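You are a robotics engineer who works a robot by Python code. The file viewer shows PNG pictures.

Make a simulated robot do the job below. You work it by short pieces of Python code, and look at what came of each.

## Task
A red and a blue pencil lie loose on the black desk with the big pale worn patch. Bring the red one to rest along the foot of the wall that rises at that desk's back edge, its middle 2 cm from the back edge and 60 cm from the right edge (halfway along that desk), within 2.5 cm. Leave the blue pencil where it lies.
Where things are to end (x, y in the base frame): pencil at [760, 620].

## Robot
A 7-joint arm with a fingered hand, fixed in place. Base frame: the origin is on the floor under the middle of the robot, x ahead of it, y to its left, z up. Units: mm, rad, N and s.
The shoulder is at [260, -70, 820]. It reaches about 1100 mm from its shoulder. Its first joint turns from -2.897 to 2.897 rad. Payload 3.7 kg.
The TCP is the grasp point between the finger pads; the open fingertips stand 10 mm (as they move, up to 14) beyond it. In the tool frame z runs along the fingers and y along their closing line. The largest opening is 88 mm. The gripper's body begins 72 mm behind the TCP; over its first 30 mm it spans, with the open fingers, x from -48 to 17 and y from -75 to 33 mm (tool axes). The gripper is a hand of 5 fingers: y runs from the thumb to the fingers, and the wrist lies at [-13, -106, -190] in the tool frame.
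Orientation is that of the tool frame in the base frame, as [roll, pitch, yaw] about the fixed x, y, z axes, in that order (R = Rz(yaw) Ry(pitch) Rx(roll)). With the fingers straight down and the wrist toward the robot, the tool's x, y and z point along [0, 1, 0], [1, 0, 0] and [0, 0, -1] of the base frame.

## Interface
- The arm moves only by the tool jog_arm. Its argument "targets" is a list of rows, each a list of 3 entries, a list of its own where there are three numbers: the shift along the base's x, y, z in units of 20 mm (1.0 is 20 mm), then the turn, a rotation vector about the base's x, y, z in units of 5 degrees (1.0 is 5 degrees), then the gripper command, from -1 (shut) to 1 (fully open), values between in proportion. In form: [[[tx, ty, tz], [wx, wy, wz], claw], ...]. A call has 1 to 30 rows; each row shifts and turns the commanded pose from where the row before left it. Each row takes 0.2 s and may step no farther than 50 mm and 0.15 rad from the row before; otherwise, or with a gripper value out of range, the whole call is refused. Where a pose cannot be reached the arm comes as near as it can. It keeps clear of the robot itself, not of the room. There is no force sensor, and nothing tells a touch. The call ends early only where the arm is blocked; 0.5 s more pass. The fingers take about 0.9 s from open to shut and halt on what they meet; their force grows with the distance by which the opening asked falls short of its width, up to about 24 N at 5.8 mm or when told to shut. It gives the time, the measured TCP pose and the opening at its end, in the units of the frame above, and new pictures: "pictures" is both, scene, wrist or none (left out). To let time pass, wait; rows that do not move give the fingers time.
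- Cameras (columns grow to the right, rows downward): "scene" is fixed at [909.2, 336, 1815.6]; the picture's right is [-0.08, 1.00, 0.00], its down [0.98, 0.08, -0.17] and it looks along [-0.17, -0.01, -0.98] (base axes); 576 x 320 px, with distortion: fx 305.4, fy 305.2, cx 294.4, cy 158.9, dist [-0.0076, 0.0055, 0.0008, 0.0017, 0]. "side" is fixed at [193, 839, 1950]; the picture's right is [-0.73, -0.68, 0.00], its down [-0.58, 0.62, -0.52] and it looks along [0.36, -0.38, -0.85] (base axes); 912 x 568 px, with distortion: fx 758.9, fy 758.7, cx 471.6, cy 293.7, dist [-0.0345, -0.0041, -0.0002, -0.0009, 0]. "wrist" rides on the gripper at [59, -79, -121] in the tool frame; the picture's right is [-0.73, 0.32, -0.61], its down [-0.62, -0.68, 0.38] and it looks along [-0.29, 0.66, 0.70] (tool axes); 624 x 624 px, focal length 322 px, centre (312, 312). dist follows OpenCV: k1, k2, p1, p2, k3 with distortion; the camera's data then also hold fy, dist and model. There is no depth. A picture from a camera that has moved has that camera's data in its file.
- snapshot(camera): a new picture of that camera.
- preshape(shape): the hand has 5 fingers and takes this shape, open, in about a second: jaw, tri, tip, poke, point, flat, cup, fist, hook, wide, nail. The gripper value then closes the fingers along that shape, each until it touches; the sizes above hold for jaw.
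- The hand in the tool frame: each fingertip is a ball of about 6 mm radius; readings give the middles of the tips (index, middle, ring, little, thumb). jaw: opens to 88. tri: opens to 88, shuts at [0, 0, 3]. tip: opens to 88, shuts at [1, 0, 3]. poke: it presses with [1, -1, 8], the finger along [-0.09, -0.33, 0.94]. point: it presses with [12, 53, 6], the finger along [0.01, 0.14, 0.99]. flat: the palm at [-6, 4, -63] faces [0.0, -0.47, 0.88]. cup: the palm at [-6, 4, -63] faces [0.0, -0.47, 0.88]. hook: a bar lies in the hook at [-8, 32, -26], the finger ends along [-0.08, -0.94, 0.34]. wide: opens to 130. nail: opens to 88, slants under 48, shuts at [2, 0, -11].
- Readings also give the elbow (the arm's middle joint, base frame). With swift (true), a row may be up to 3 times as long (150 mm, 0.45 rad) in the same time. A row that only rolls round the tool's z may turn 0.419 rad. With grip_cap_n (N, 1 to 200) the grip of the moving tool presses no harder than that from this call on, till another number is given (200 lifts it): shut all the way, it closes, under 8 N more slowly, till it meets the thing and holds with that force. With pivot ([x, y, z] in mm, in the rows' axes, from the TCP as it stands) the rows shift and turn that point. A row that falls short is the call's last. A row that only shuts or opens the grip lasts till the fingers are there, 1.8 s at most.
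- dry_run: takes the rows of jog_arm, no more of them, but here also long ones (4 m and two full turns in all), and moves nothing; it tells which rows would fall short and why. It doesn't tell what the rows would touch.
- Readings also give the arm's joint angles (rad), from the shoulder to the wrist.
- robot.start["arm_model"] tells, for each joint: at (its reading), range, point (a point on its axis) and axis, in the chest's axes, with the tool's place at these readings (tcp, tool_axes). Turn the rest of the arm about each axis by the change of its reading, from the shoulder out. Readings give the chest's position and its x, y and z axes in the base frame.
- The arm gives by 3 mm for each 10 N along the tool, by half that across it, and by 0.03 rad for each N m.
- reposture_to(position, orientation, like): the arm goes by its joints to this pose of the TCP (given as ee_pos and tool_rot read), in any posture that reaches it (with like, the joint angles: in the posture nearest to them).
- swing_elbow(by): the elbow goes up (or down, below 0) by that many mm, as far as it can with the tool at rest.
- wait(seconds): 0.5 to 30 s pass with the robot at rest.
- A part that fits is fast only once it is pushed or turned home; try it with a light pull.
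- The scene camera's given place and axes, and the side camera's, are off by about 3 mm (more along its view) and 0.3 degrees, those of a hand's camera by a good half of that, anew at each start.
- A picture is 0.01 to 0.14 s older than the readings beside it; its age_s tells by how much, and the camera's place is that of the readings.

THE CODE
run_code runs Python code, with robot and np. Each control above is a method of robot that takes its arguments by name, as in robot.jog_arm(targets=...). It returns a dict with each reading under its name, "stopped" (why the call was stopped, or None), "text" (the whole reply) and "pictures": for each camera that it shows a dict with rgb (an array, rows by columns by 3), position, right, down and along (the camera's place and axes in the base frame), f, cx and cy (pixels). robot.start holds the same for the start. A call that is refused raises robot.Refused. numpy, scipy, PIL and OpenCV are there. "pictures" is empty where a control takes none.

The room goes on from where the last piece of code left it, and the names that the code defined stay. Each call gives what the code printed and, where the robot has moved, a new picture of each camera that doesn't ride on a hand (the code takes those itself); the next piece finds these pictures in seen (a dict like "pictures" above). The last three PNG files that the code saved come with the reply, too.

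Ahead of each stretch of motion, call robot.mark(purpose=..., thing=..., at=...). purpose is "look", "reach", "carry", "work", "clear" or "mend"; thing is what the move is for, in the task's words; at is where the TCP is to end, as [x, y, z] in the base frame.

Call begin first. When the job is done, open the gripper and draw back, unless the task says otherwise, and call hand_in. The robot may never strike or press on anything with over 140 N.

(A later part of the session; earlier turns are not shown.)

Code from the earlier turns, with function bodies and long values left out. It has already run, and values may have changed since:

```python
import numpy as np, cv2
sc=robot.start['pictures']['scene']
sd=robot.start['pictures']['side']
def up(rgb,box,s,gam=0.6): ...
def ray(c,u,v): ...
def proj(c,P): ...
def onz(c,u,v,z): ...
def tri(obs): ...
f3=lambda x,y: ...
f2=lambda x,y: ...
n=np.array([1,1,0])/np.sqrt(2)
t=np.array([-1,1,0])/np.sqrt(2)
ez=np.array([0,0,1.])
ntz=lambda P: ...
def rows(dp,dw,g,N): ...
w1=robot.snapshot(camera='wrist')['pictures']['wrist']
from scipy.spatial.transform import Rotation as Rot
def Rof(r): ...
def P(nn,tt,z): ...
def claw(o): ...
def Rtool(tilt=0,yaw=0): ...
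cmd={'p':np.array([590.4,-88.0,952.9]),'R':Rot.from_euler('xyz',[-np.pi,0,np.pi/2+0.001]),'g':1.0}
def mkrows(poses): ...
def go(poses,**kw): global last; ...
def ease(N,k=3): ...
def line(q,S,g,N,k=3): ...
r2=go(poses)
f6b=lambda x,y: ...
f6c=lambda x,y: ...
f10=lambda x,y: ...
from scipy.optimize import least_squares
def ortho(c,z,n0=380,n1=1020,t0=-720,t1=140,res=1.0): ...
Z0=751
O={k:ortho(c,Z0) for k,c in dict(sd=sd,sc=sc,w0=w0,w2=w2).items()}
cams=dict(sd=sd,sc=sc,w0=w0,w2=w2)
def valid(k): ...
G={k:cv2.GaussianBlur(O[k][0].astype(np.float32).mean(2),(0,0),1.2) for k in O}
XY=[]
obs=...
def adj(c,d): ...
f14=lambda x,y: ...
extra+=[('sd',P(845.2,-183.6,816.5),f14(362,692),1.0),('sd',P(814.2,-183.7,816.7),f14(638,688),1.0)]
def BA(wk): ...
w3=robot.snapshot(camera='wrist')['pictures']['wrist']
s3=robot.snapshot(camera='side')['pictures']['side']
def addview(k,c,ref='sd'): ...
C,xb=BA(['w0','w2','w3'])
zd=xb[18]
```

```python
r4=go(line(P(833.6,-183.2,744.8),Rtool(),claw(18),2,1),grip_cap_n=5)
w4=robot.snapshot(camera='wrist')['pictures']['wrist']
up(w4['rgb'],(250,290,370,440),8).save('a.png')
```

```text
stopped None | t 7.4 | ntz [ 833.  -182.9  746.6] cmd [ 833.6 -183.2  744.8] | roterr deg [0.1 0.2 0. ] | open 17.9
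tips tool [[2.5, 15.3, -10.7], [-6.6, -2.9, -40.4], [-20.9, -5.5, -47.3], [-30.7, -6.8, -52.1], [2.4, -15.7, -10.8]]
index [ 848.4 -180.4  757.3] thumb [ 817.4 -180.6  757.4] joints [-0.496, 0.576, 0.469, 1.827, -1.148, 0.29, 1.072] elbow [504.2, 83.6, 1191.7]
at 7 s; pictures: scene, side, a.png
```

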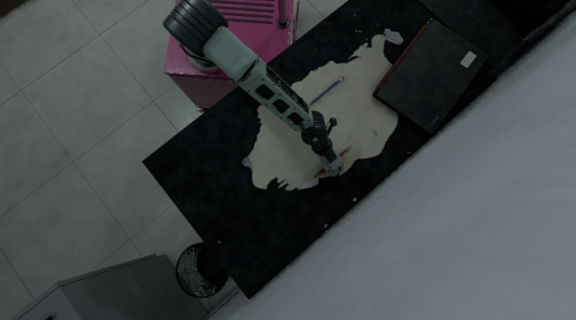

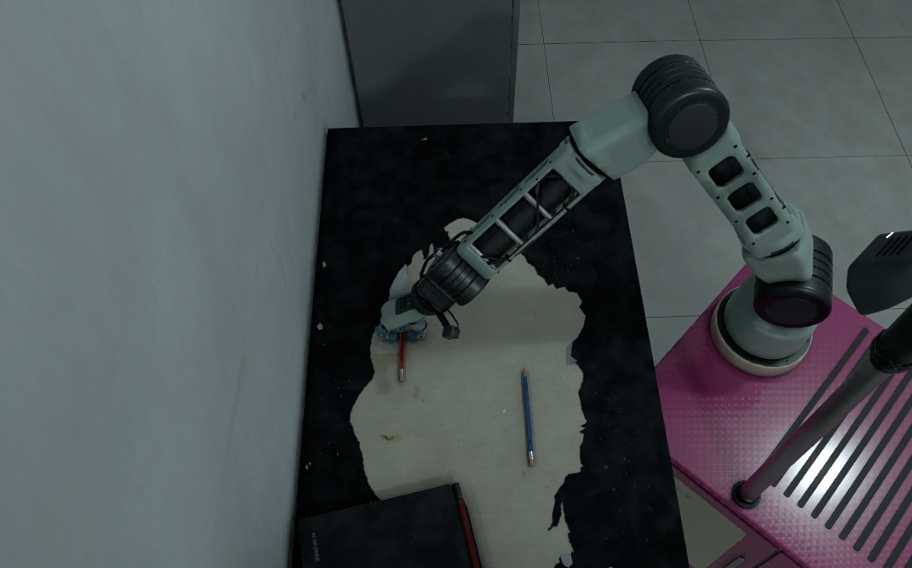

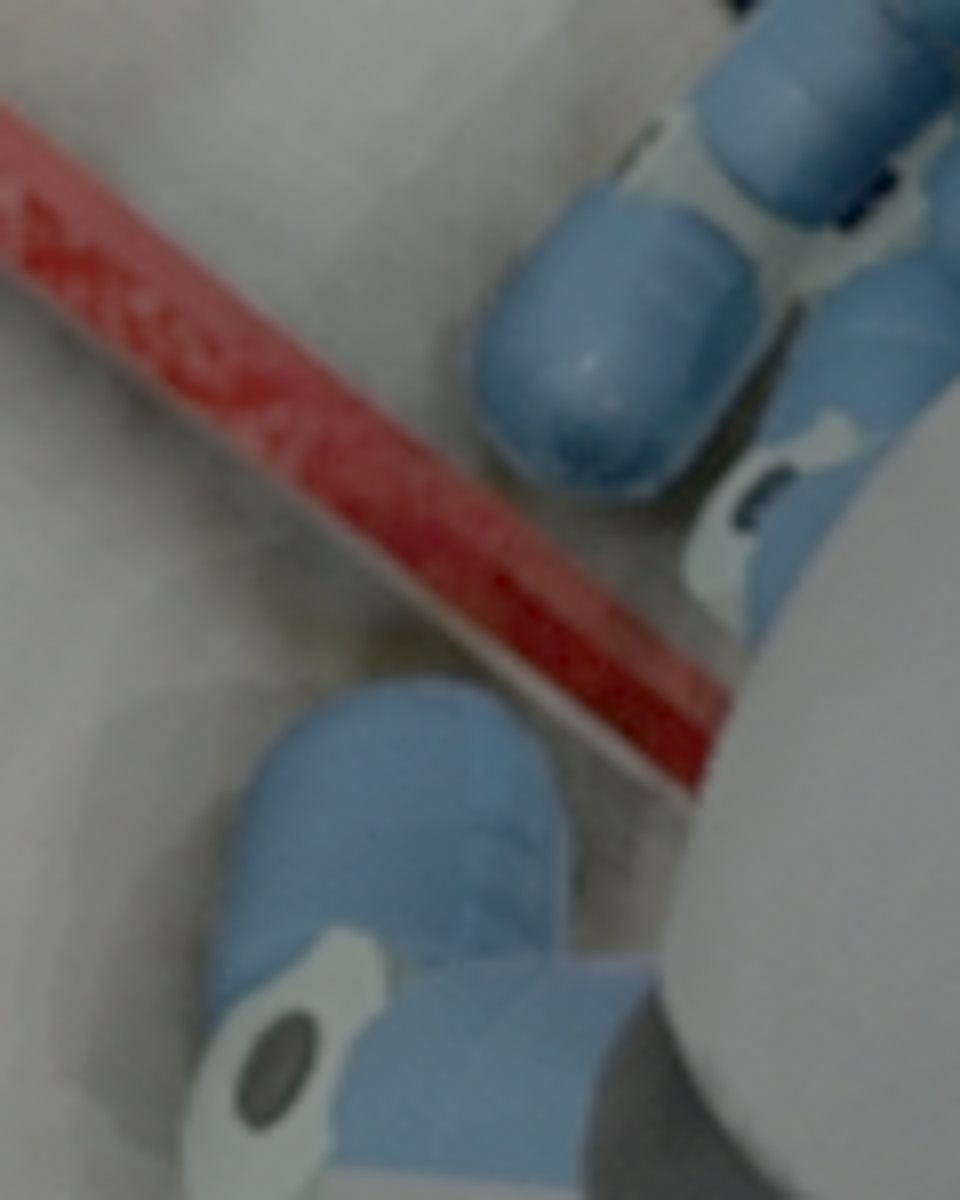

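```python
r5=go([(cmd['p'],cmd['R'],-1.0)],grip_cap_n=5)
w5=robot.snapshot(camera='wrist')['pictures']['wrist']
up(w5['rgb'],(250,290,370,440),8).save('a.png')
if 3<r5['opening']<11:
    robot.mark(purpose='carry',thing='red pencil',at=[755,612,760])
    p0=cmd['p'].copy()
    r6=go([(p0+ez*8*i,cmd['R'],-1.0) for i in (1,2,3)])
    w6=robot.snapshot(camera='wrist')['pictures']['wrist']
    up(w6['rgb'],(0,0,624,624),2,0.8).save('b.png')
    s6=robot.snapshot(camera='side')['pictures']['side']
    up(s6['rgb'],(365,280,445,380),10).save('c.png')
```

```text
stopped None | t 8.9 | ntz [ 833.4 -184.   745.3] cmd [ 833.6 -183.2  744.8] | roterr deg [0.1 0.2 0. ] | open 4.3
tips tool [[3.3, 5.3, -10.4], [-6.8, -2.2, -44.3], [-20.5, -5.9, -50.0], [-29.9, -6.7, -55.0], [2.0, -10.4, -12.2]]
index [ 838.7 -180.7  755.7] thumb [ 823.  -182.   757.5] joints [-0.497, 0.576, 0.469, 1.829, -1.15, 0.29, 1.072] elbow [501.0, 85.1, 1188.8]
stopped None | t 10.1 | ntz [ 832.2 -183.5  770.2] cmd [ 833.6 -183.2  768.8] | roterr deg [0.1 0.2 0. ] | open 3.1
tips tool [[3.7, 4.9, -10.9], [-6.9, -2.4, -48.1], [-20.9, -4.7, -54.3], [-31.2, -4.8, -57.7], [2.0, -10.4, -12.2]]
index [ 837.1 -179.8  781.1] thumb [ 821.8 -181.5  782.4] joints [-0.44, 0.557, 0.545, 1.812, -1.07, 0.339, 0.977] elbow [501.1, 70.0, 1196.6]
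at 10 s; pictures: scene, side, a.png, b.png, c.png
```

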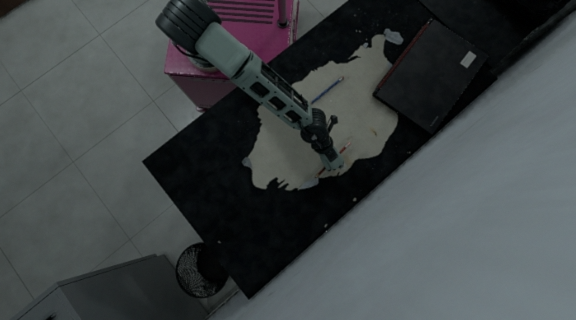

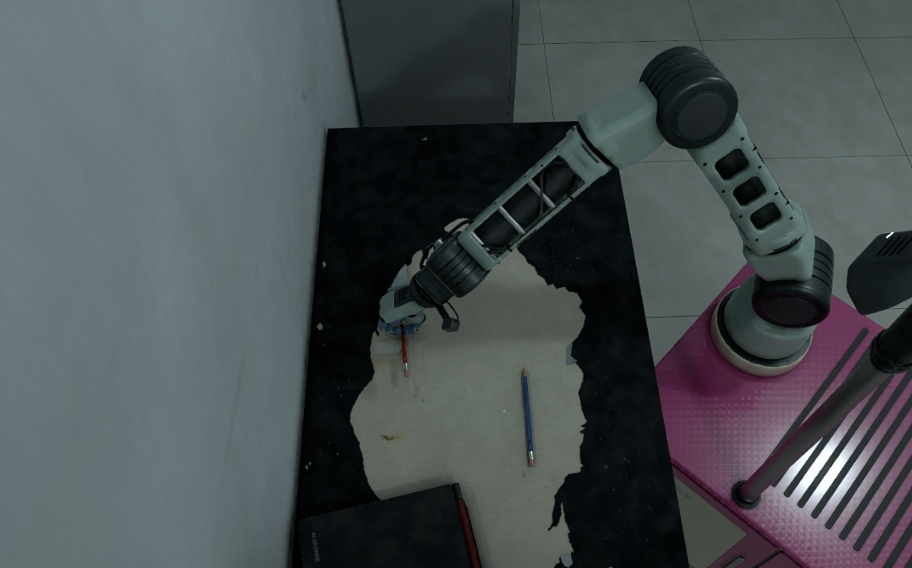

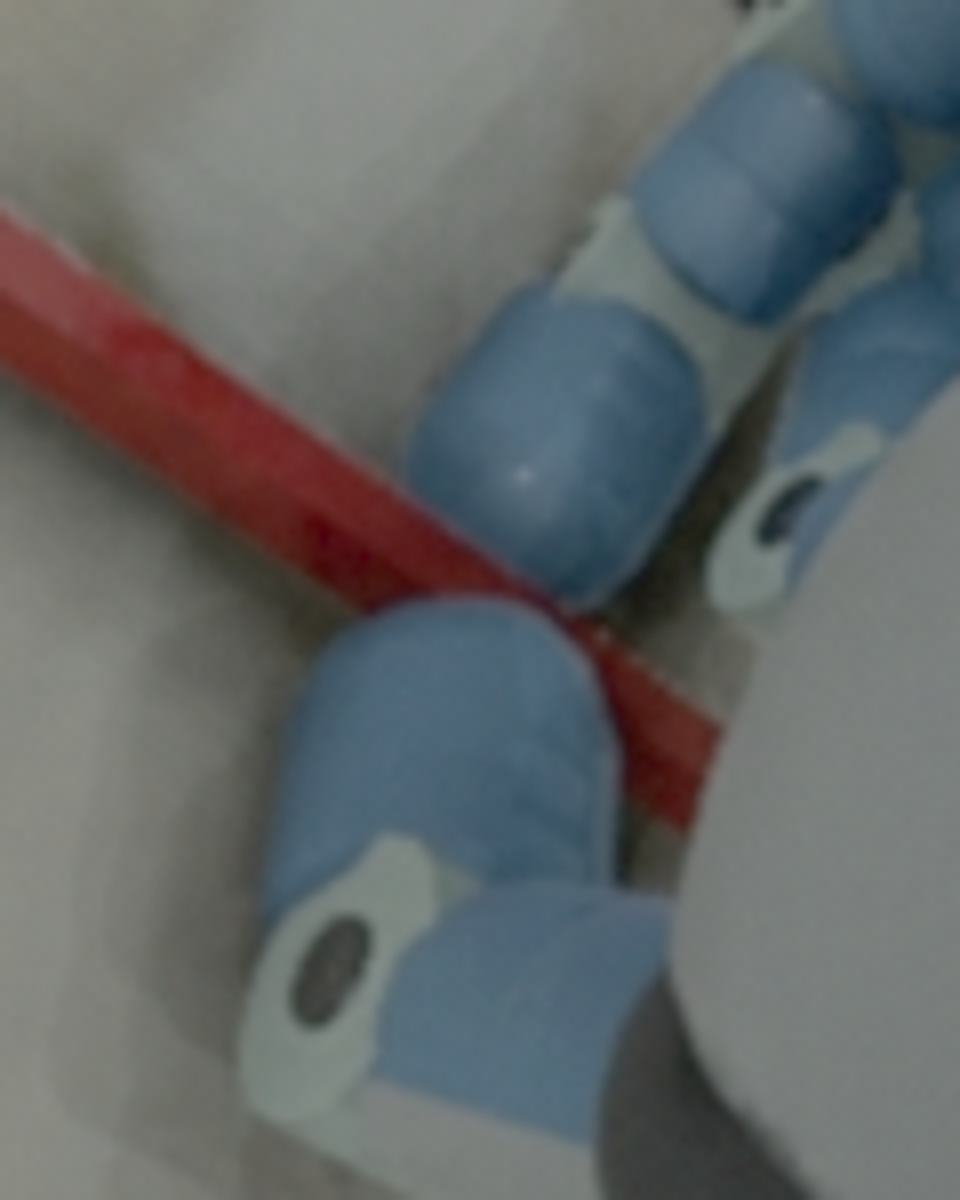

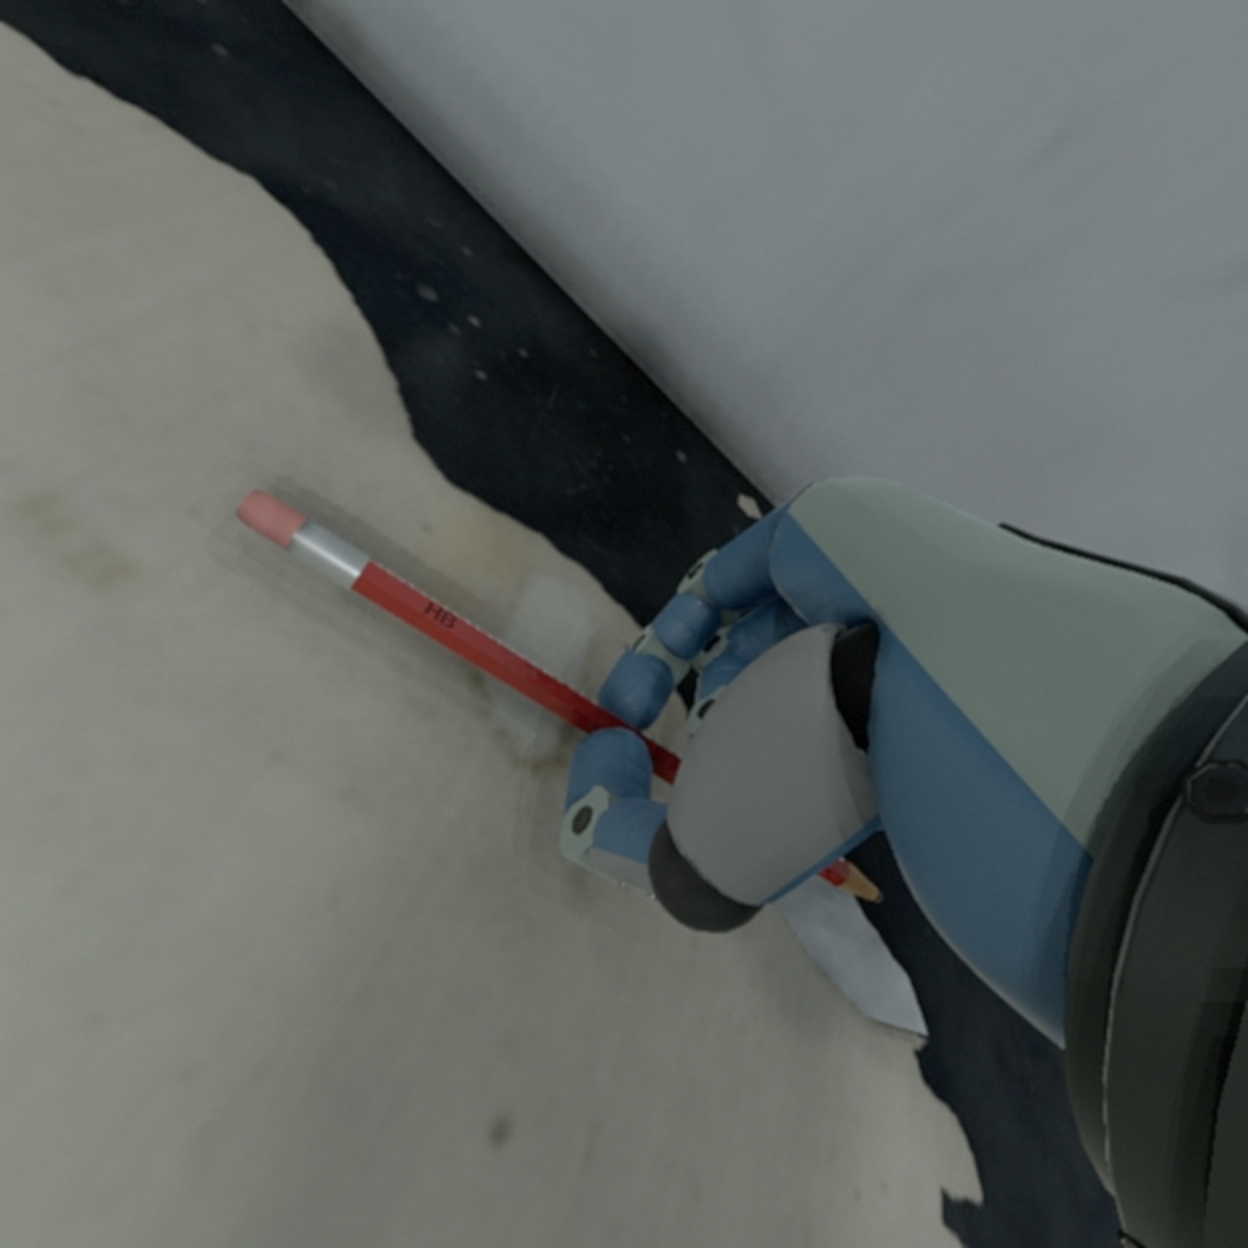

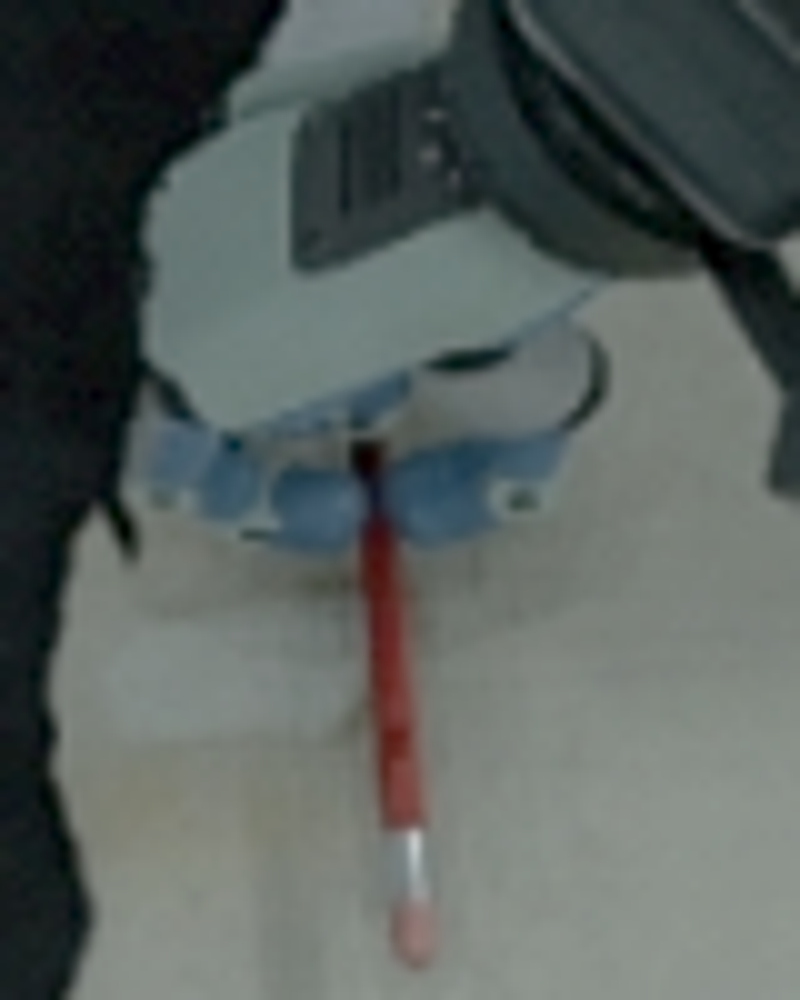

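```python
wadj=lambda c:adj(c,xb[12:18])
W6=wadj(w6);SD=C['sd']
fc=lambda x,y:(365+(x+.5)/10-.5,280+(y+.5)/10-.5)
tool=lambda r,Q:Rof(r).inv().apply(Q-np.array(r['ee_pos']))
for nm,a,b in [('eraser end',(245,502),(415,965)),('ferr/eraser',(296,533),(409,902)),('ferr/red',(362,575),(404,828)),('thumbIP',(582,820),(520,500)),('PIP',(696,572),(165,497)),('DIP',(642,641),(255,530))]:
    Q,e=tri([(W6,*f2(*a)),(SD,*fc(*b))]);print(nm,ntz(Q),tool(r6,Q),e)
sc6=robot.snapshot(camera='scene')['pictures']['scene']
up(sc6['rgb'],(295,115,365,185),14).save('a.png')
up(s6['rgb'],(365,270,435,340),14).save('c.png')
# pencil line fit: length 175.4, eraser end -> tip
def resid(x):
    E=x[:3];d=np.array([np.sin(x[3]),-np.cos(x[3]),np.sin(x[4])]);d/=np.linalg.norm(d)
    pt=lambda s:P(*(E+d*s))
    o=[proj(W6,pt(10.9))[0]-f2(296,533),proj(W6,pt(24.2))[0]-f2(362,575),proj(W6,pt(175.4))[0]-f2(883,901),
       (proj(SD,pt(24.2))[0]-fc(404,828))*2,(proj(SD,pt(10.9))[0]-fc(409,902))*2]
    q=proj(SD,pt(80))[0];o.append([(q[0]-fc(377,560)[0])*2])
    mid=P(829.5,-180.6,779);v=mid-pt(0);dd=pt(1)-pt(0);o.append((v-dd*(v@dd))/1.5)
    return np.concatenate(o)
s=least_squares(resid,[822,-95,778,0.1,0]);x=s.x
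d=np.array([np.sin(x[3]),-np.cos(x[3]),np.sin(x[4])]);d/=np.linalg.norm(d)
print(x[:3],np.degrees(x[3:]),s.fun)
for k in (0,87.7,175.4): print(k,x[:3]+d*k,tool(r6,P(*(x[:3]+d*k))))
penE=tool(r6,P(*x[:3]));penT=tool(r6,P(*(x[:3]+d*175.4)))
for z in (790,798,805): print('knuckle',tool(r6,onz(SD,*fc(118,470),z)))
print('back',tool(r6,onz(SD,*fc(140,240),848)))
```

```text
eraser end [822.1 -95.9 773.8] [ 87.6 -10.   -3.4] [0.1, 0.1]
ferr/eraser [ 822.7 -106.3  776. ] [77.2 -9.5 -5.5] [0.4, 0.4]
ferr/red [ 823.6 -120.   776.8] [63.5 -8.5 -6.4] [0.4, 0.4]
thumbIP [ 803.4 -178.4  787.3] [  5.2 -28.9 -17. ] [0.4, 0.4]
PIP [ 863.7 -174.   800.6] [  9.6  31.5 -30.4] [0.4, 0.4]
DIP [ 849.7 -175.2  785.7] [  8.3  17.4 -15.5] [0.6, 0.6]
[821.8 -95.5 774.9] [4.5 3.6] [ 0.9  0.4 -0.1 -0.5 -0.2 -0.3  0.3  0.9  0.4  0.5  0.9  0.5  0.5 -0.8]
0 [821.8 -95.5 774.9] [ 88.  -10.3  -4.4]
87.7 [ 828.6 -182.8  780.4] [  0.7  -3.6 -10.2]
175.4 [ 835.5 -270.   785.8] [-86.5   3.2 -15.9]
knuckle [ -1.5  41.  -19.9]
knuckle [  3.   40.  -27.9]
knuckle [  6.9  39.2 -34.8]
back [-13.4  31.3 -77.9]
at 10 s; pictures: a.png, c.png
```

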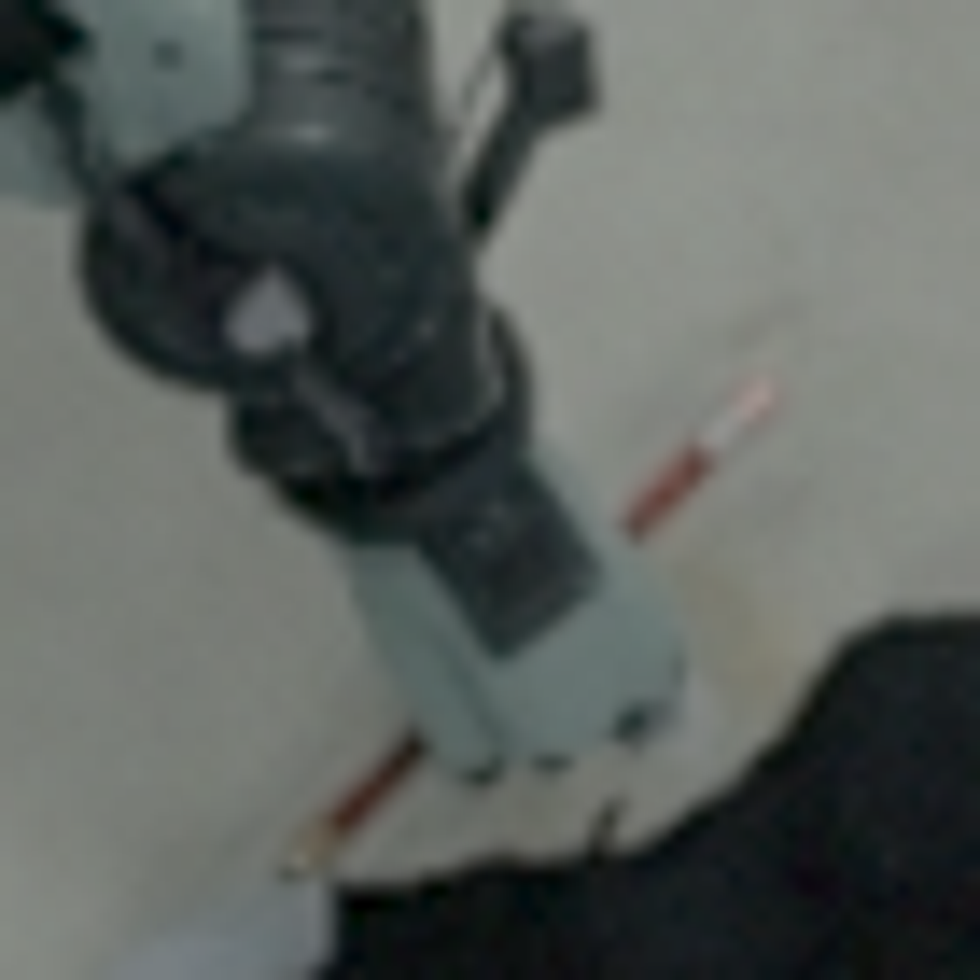

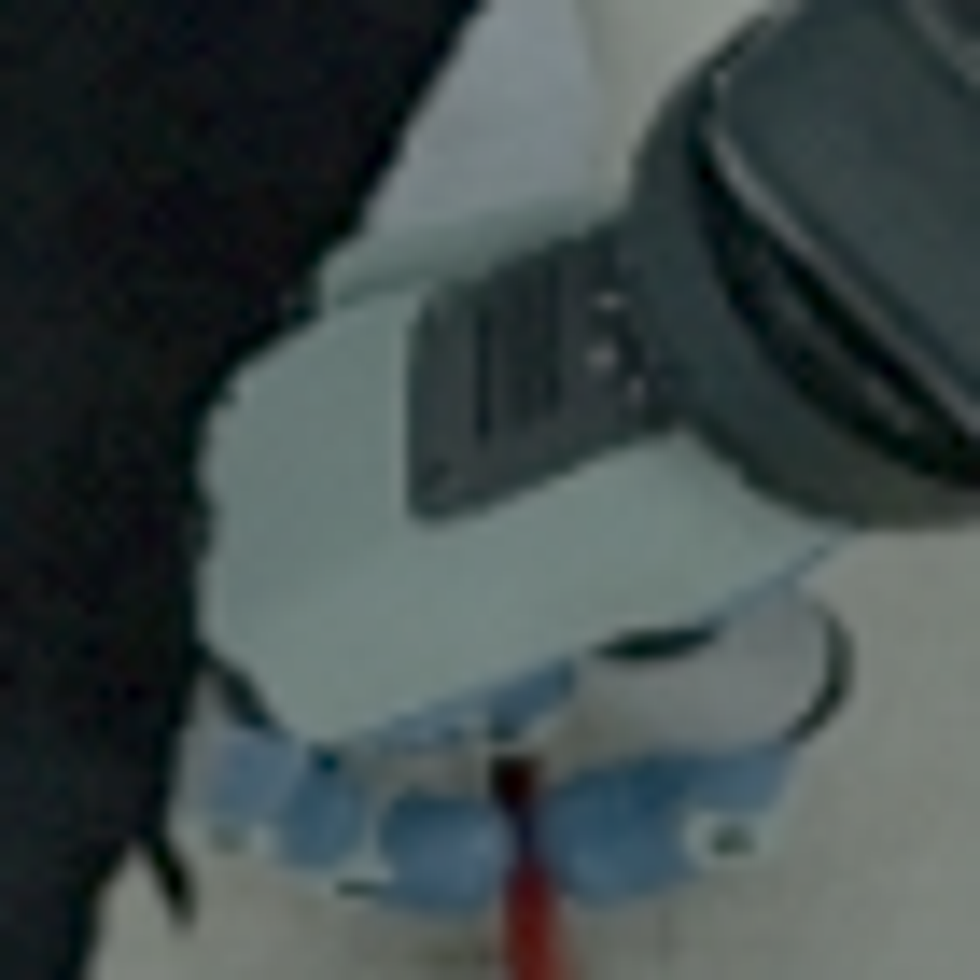

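```python
penM=(penE+penT)/2; dT=(penE-penT)/np.linalg.norm(penE-penT)
dW=Rtool().apply(dT); ax=np.cross(dW,t); Rc=Rot.from_rotvec(ax/np.linalg.norm(ax)*np.arcsin(np.linalg.norm(ax)))*Rtool()
print('corr',np.degrees((Rc*Rtool().inv()).as_rotvec()),ntz(Rc.apply(dT))*100)
q=P(941,-96,0)-Rc.apply(penM); q[2]=745.9
for nm,v in [('knuckle shut',[5,40,-28]),('knuckle open',[4,45.5,-28]),('back',[-48,33,-80]),('back2',[17,33,-80]),('pencil',penM),('index',[3.7,4.9,-10.9]),('thumb',[2,-10.4,-12.2])]: print(nm,ntz(q+Rc.apply(v)))
p0=cmd['p'].copy();R0=cmd['R'];wv=(Rc*R0.inv()).as_rotvec()
hs=list(ease(9,3))+[1,1]
zs=[771,772,772,772,771,768,763,757,751.5,748,745.9]
poses=[]
for s_,z in zip(hs,zs):
    pp=p0+(q-p0)*s_;pp[2]=z;poses.append((pp,Rot.from_rotvec(wv*s_)*R0,-1.0))
print(robot.dry_run(targets=mkrows(poses))['text'])
robot.mark(purpose='carry',thing='red pencil',at=[float(a) for a in q])
r7=go(poses)
w7=robot.snapshot(camera='wrist')['pictures']['wrist']
up(w7['rgb'],(0,0,624,624),2,0.7).save('b.png')
s7=robot.snapshot(camera='side')['pictures']['side']
up(s7['rgb'],(290,320,400,440),8).save('c.png')
```

```text
corr [ 2.7  2.7 -4.4] [ -0. 100.  -0.]
knuckle shut [984.7 -96.3 774.1]
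knuckle open [990.1 -97.7 774. ]
back [ 973.5 -151.9  822.5]
back2 [978.5 -87.2 826.8]
pencil [941.  -96.  756.1]
index [949.7 -93.8 757. ]
thumb [934.3 -94.4 758.2]
every row is in reach
fingertips at the last pose, as now bent (base frame): [[737.0, 605.0, 757.0], [740.0, 591.0, 793.0], [747.0, 578.0, 798.0], [754.0, 570.0, 802.0], [727.0, 594.0, 758.0]]
stopped None | t 12.7 | ntz [942.9 -95.8 744.7] cmd [944.5 -96.3 745.9] | roterr deg [-0.1  0.  -0.1] | open 3.1
tips tool [[3.7, 4.9, -10.9], [-6.9, -2.4, -48.1], [-20.9, -4.7, -54.3], [-31.2, -4.8, -57.7], [2.0, -10.4, -12.2]]
index [948.1 -93.2 755.8] thumb [932.7 -93.8 757.1] joints [-0.637, 0.805, 0.529, 1.428, -1.028, 0.51, 1.019] elbow [537.0, 162.3, 1115.9]
at 13 s; pictures: scene, side, b.png, c.png
```

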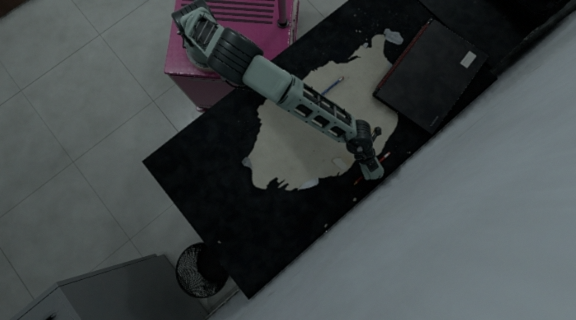

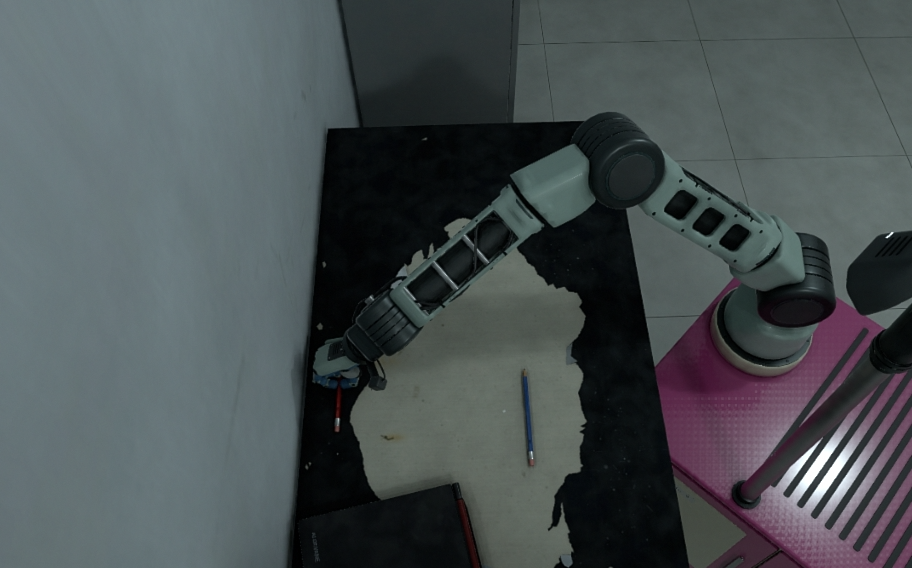

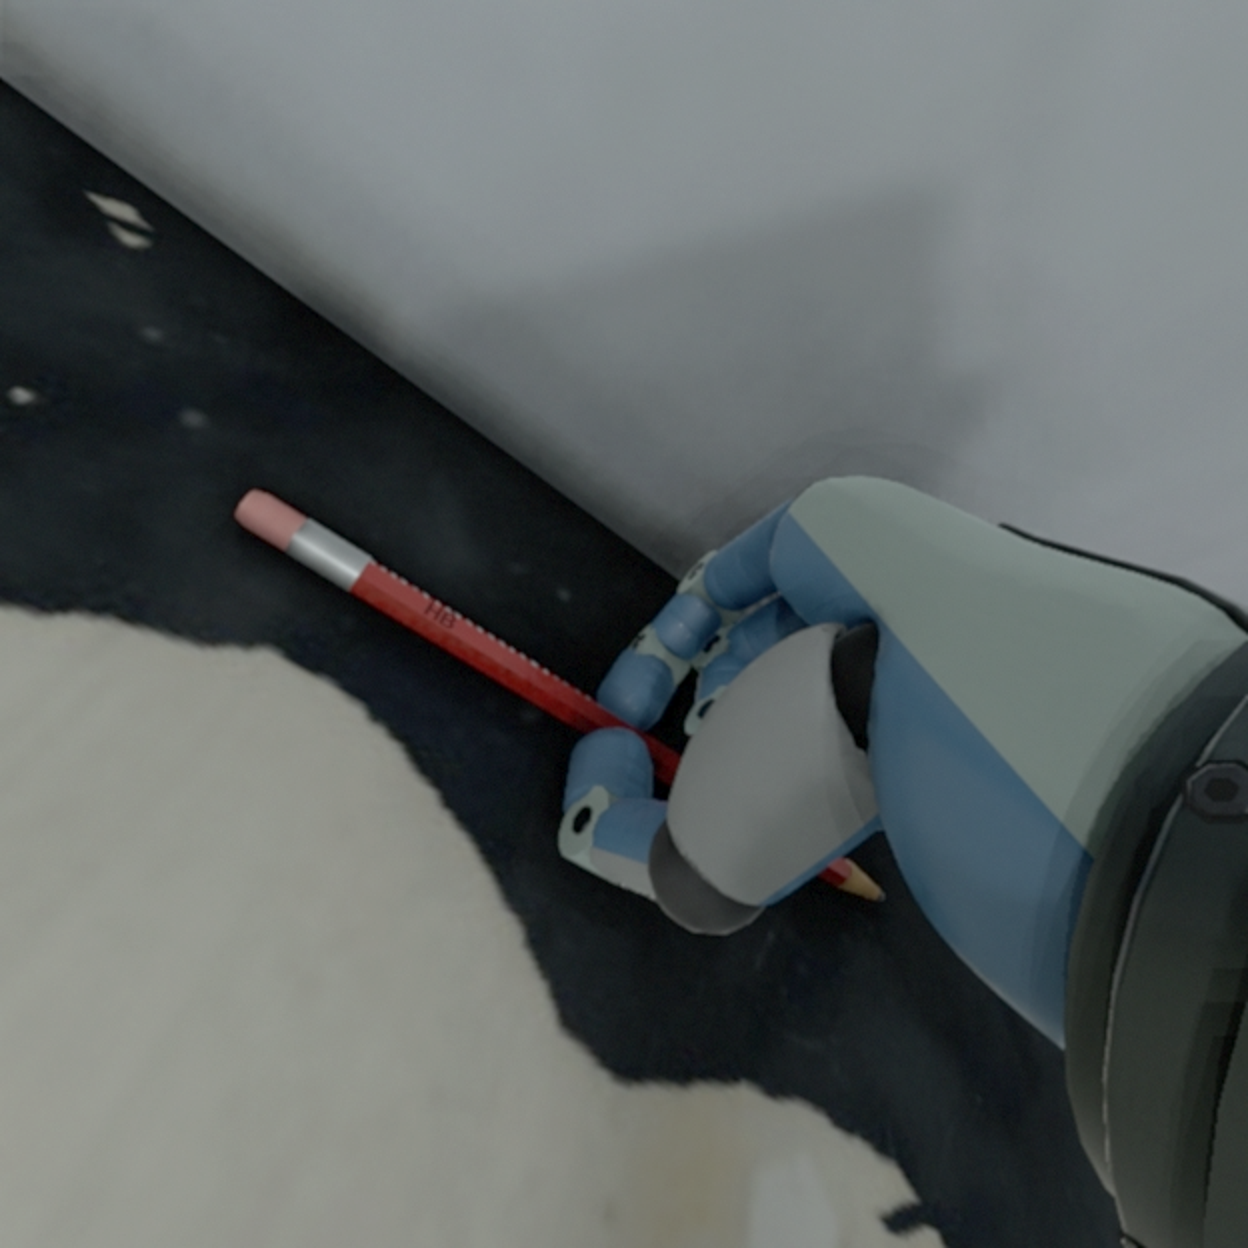

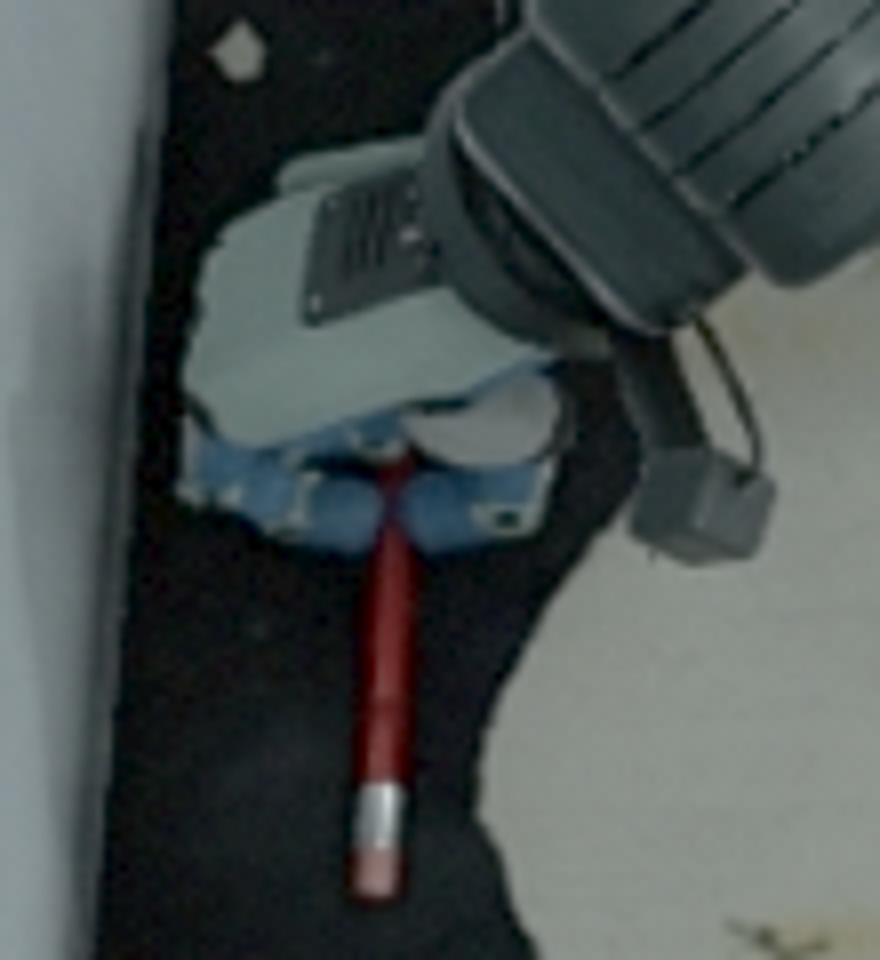

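```python
robot.mark(purpose='clear',thing='red pencil',at=[float(a) for a in P(944,-96.3,761)])
p0=cmd['p'].copy();R0=cmd['R'];wv=(Rtool()*R0.inv()).as_rotvec()
poses=[(p0,R0,claw(17))]
tab=[(944.5,752,17,0),(943,761,17,0),(937,768,25,.15),(927,773,36,.35),(915,775,48,.6),(903,775,56,.8),(894,772,56,.95),(890,767,56,1),(889,764,56,1)]
for a,z,o,s_ in tab: poses.append((P(a,-96.3+1.8*s_,z),Rot.from_rotvec(wv*s_)*R0,claw(o)))
print(robot.dry_run(targets=mkrows(poses))['text'])
r8=go(poses[:1])
robot.mark(purpose='reach',thing='red pencil (fingertip in front of its middle, to slide it to the wall)',at=[float(a) for a in poses[-1][0]])
if r8['opening']>14:
    r8=go(poses[1:])
w8=robot.snapshot(camera='wrist')['pictures']['wrist']
up(w8['rgb'],(0,0,624,624),2,0.7).save('b.png')
s8=robot.snapshot(camera='side')['pictures']['side']
up(s8['rgb'],(295,320,415,440),8).save('c.png')
```

```text
every row is in reach
fingertips at the last pose, as now bent (base frame): [[695.0, 568.0, 775.0], [698.0, 555.0, 812.0], [706.0, 543.0, 818.0], [713.0, 536.0, 822.0], [686.0, 556.0, 776.0]]
stopped None | t 14.2 | ntz [943.  -96.2 744.7] cmd [944.5 -96.3 745.9] | roterr deg [-0.1  0.  -0.1] | open 17.5
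tips tool [[2.0, 13.5, -11.0], [-6.3, -3.1, -40.0], [-20.7, -6.1, -47.8], [-31.1, -6.6, -54.0], [2.1, -15.6, -11.9]]
index [956.6 -95.9 755.7] thumb [927.6 -93.6 756.8] joints [-0.637, 0.805, 0.529, 1.428, -1.028, 0.51, 1.019] elbow [537.0, 162.3, 1115.9]
stopped None | t 16.3 | ntz [887.8 -93.8 765. ] cmd [889.  -94.5 764. ] | roterr deg [ 0.   0.3 -0.1] | open 55.3
tips tool [[0.1, 32.4, -5.4], [-6.3, -3.1, -40.0], [-20.7, -6.3, -46.1], [-30.6, -7.0, -51.8], [-0.1, -34.8, -7.1]]
index [920.3 -93.7 770.3] thumb [853.1 -93.8 772.2] joints [-0.618, 0.682, 0.534, 1.604, -1.075, 0.476, 1.031] elbow [509.8, 135.7, 1157.6]
at 16 s; pictures: scene, side, b.png, c.png
```

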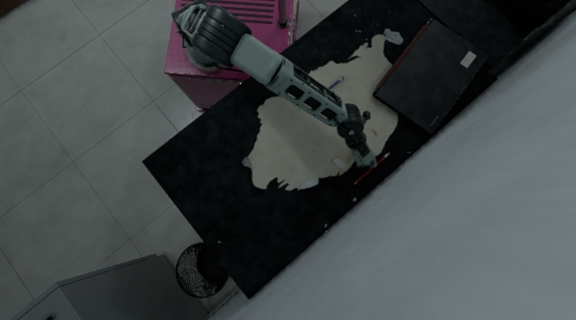

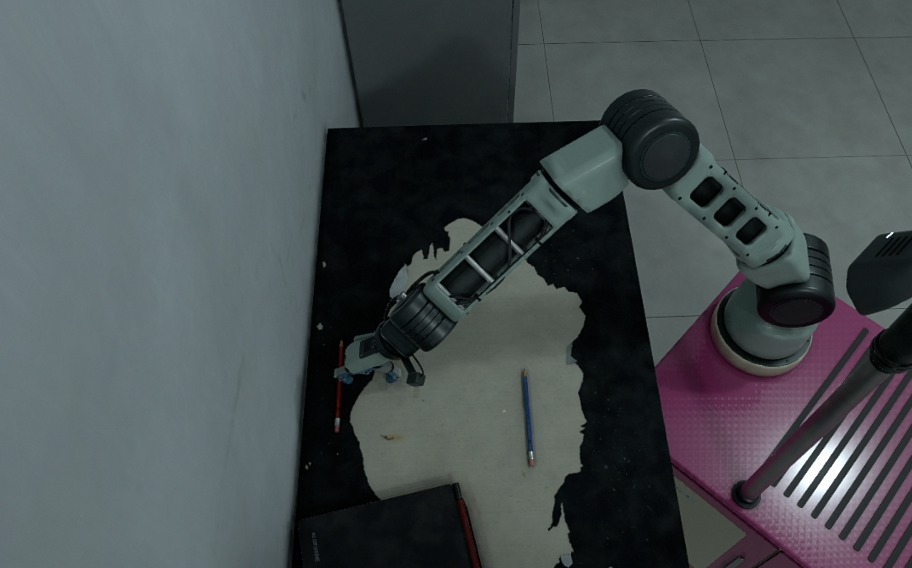

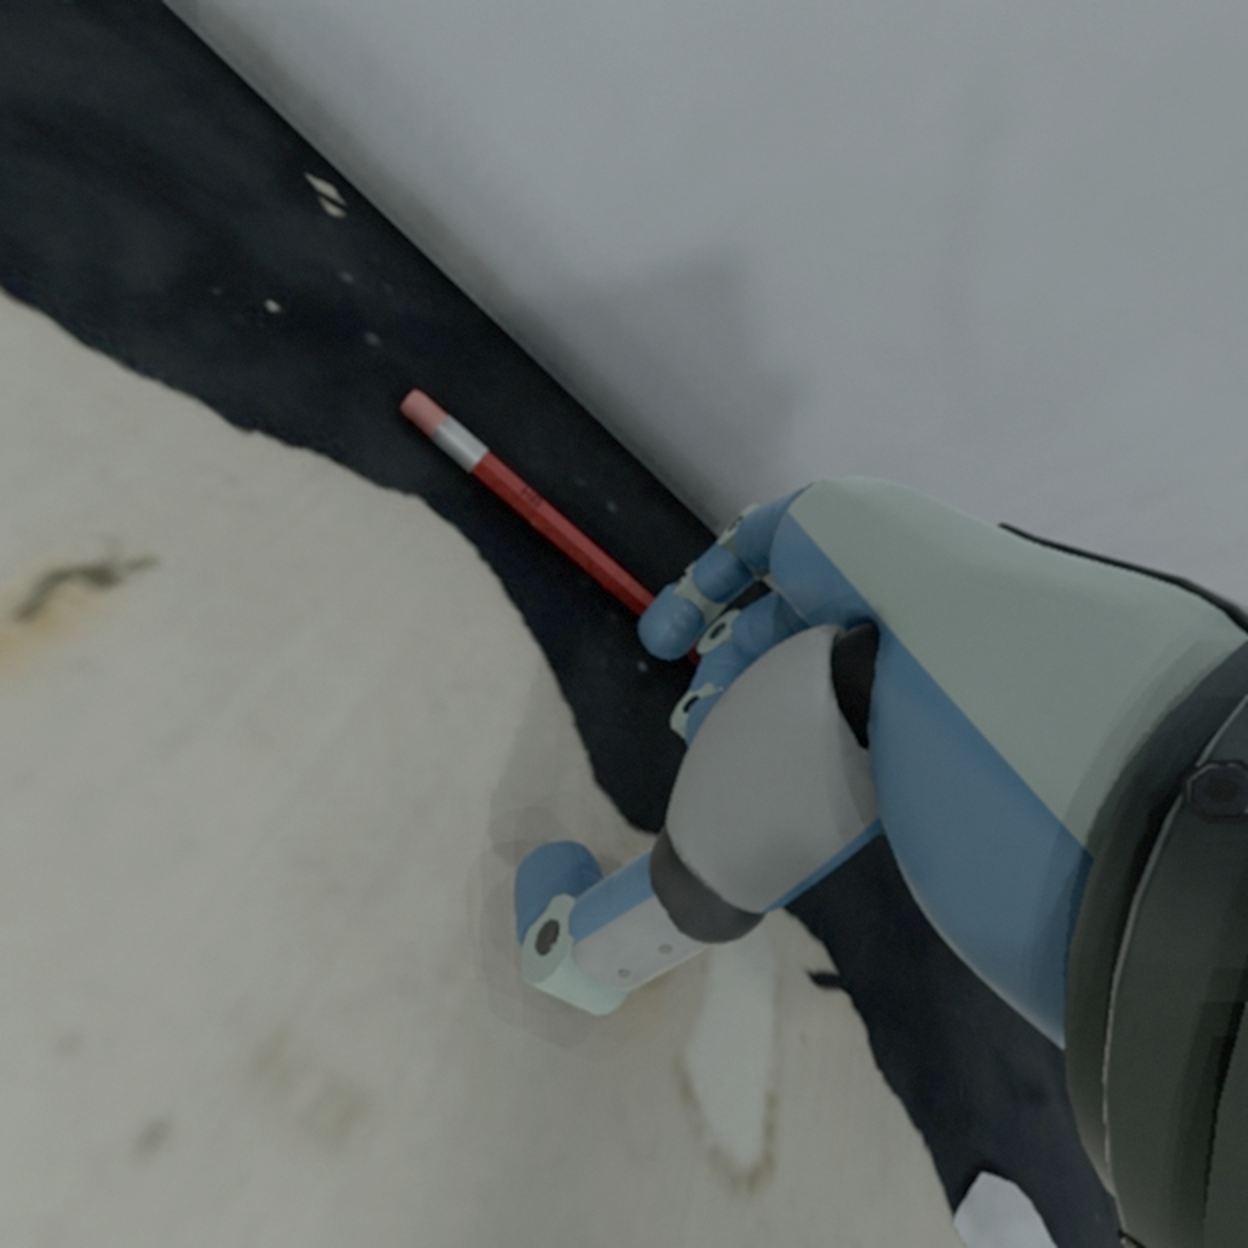

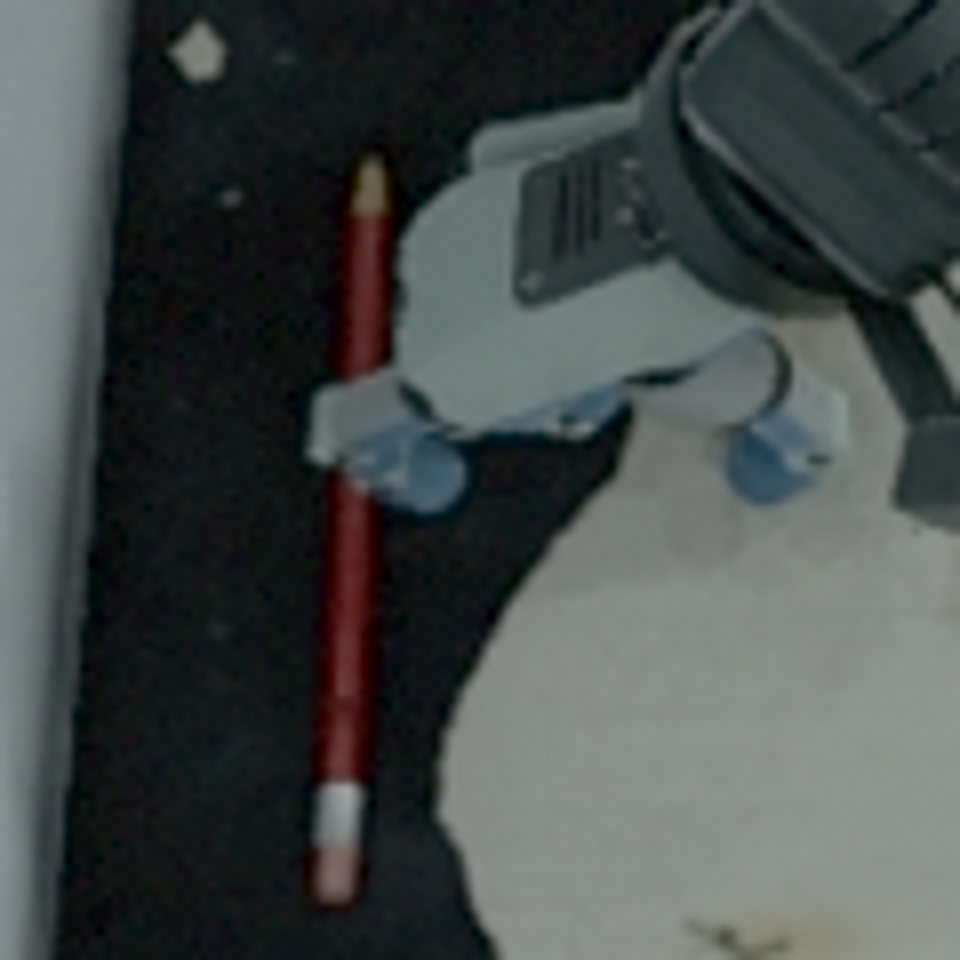

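```python
W8=wadj(w8)
fd=lambda x,y:(295+(x+.5)/8-.5,320+(y+.5)/8-.5)
print('side',[ntz(onz(SD,*fd(*a),754.5)) for a in [(334,905),(341,784),(370,212),(375,145)]])
print('wrist',[ntz(onz(W8,*f2(*a),754.5)) for a in [(407,397),(480,461),(648,607)]])
print('edge',[ntz(onz(W8,*f2(*a),751)) for a in [(163,0),(450,279),(717,540)]])
fa=lambda x,y:(620+(x+.5)/8-.5,50+(y+.5)/8-.5)
W1=wadj(w1); r1={'ee_pos':[590.1,-88.3,953.0],'tool_rot':[-3.14,0,1.572]}
for nm,a,b in [('PIP',(702,555),(208,470)),('DIP',(665,580),(176,517)),('tip',(657,607),(163,527))]:
    Q,e=tri([(W1,*f2(*a)),(SD,*fa(*b))]);print(nm,tool(r1,Q),e)
up(w1['rgb'],(300,230,420,350),8).save('a.png')
```

```text
side [array([938.8,  -5.5, 754.5]), array([938.7, -32.3, 754.5]), array([ 939.5, -167.5,  754.5]), array([ 939.3, -184.3,  754.5])]
wrist [array([938.7,  -6.7, 754.5]), array([938.7, -30.6, 754.5]), array([939.1, -93.7, 754.5])]
edge [array([995.2, 108.6, 751. ]), array([994.3,  12.3, 751. ]), array([ 992.6, -109.3,  751. ])]
PIP [  9.1  37.9 -27.9] [0.6, 0.6]
DIP [ 7.  43.5 -8.6] [0.2, 0.2]
tip [-1.7 50.1  6.5] [0.8, 0.8]
at 16 s; pictures: a.png
```

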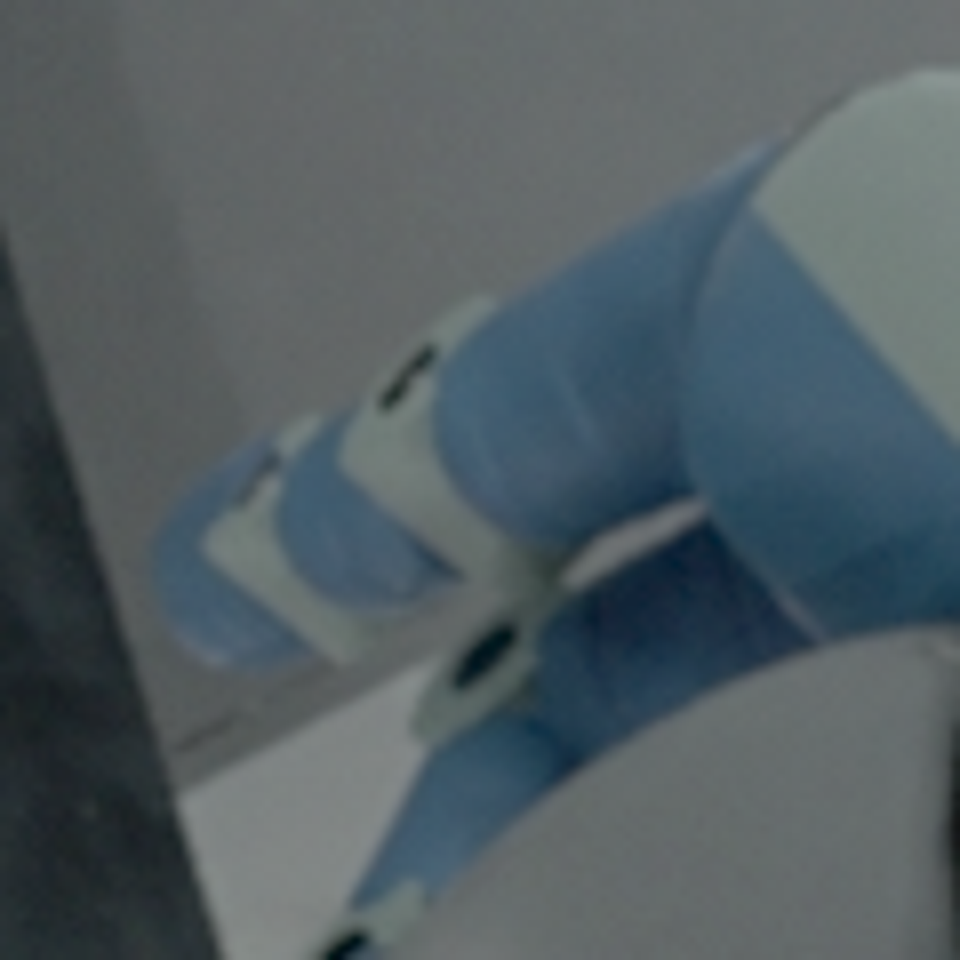

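```python
Rp=Rtool(-2); tipI=np.array([0.6,48.6,2.2])
off=ntz(Rp.apply(tipI));print(off, ntz(Rp.apply([0.1,-50.5,0.8])))
def tcp_for(nn,tt,z): return P(nn,tt,z)-Rp.apply(tipI)
qa=tcp_for(922,-93.4,756.9);a=ntz(qa);print(a)
poses=[(P(883,-94.4,765.5),Rtool(-.6),claw(70)),(P(876.5,-94.2,765.5),Rtool(-1.4),1.0),(P(a[0],a[1],764.5),Rp,1.0),(P(a[0],a[1],a[2]+1.5),Rp,1.0),(qa,Rp,1.0)]
robot.mark(purpose='reach',thing='red pencil (fingertip in front of its middle)',at=[float(v) for v in qa])
r9=go(poses)
I=ntz(np.array(r9['ee_pos'])+Rof(r9).apply(r9['fingertips'][0]))
if 755.5<I[2]<759 and abs(I[1]+93)<2.5 and I[0]<928:
    dz=-max(0,I[2]-757.8)
    qb=tcp_for(922+(967.0-I[0]),-93.4,756.9+dz)
    robot.mark(purpose='work',thing='red pencil (slide it to the foot of the wall)',at=[float(v) for v in qb])
    r10=go(line(qb,Rp,1.0,10,2))
w10=robot.snapshot(camera='wrist')['pictures']['wrist']
up(w10['rgb'],(0,0,624,624),2,0.7).save('b.png')
s10=robot.snapshot(camera='side')['pictures']['side']
up(s10['rgb'],(295,320,415,440),8).save('c.png')
```

```text
[48.5  0.6 -3.9] [-50.5   0.1   1. ]
[873.5 -94.  760.8]
stopped None | t 17.9 | ntz [873.  -93.2 760.6] cmd [873.5 -94.  760.8] | roterr deg [ 0.1 -0.  -0. ] | open 81.8
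tips tool [[-0.3, 48.7, 2.6], [-6.3, -3.1, -40.0], [-20.7, -6.3, -46.1], [-30.6, -7.0, -51.8], [-0.8, -50.9, 1.6]]
index [921.6 -93.5 756.4] thumb [822.1 -94.  760.7] joints [-0.609, 0.668, 0.546, 1.635, -1.051, 0.492, 1.019] elbow [508.5, 130.7, 1162.5]
stopped None | t 20.2 | ntz [919.2 -94.5 761.6] cmd [918.9 -94.  760.8] | roterr deg [ 0.1 -0.  -0. ] | open 77.0
tips tool [[-0.3, 48.7, 2.6], [-6.3, -3.1, -40.0], [-20.7, -6.3, -46.1], [-30.6, -7.0, -51.8], [-0.8, -50.9, 1.6]]
index [967.8 -94.8 757.4] thumb [868.3 -95.3 761.7] joints [-0.611, 0.761, 0.574, 1.477, -1.007, 0.557, 0.913] elbow [532.8, 148.3, 1132.6]
at 21 s; pictures: scene, side, b.png, c.png
```

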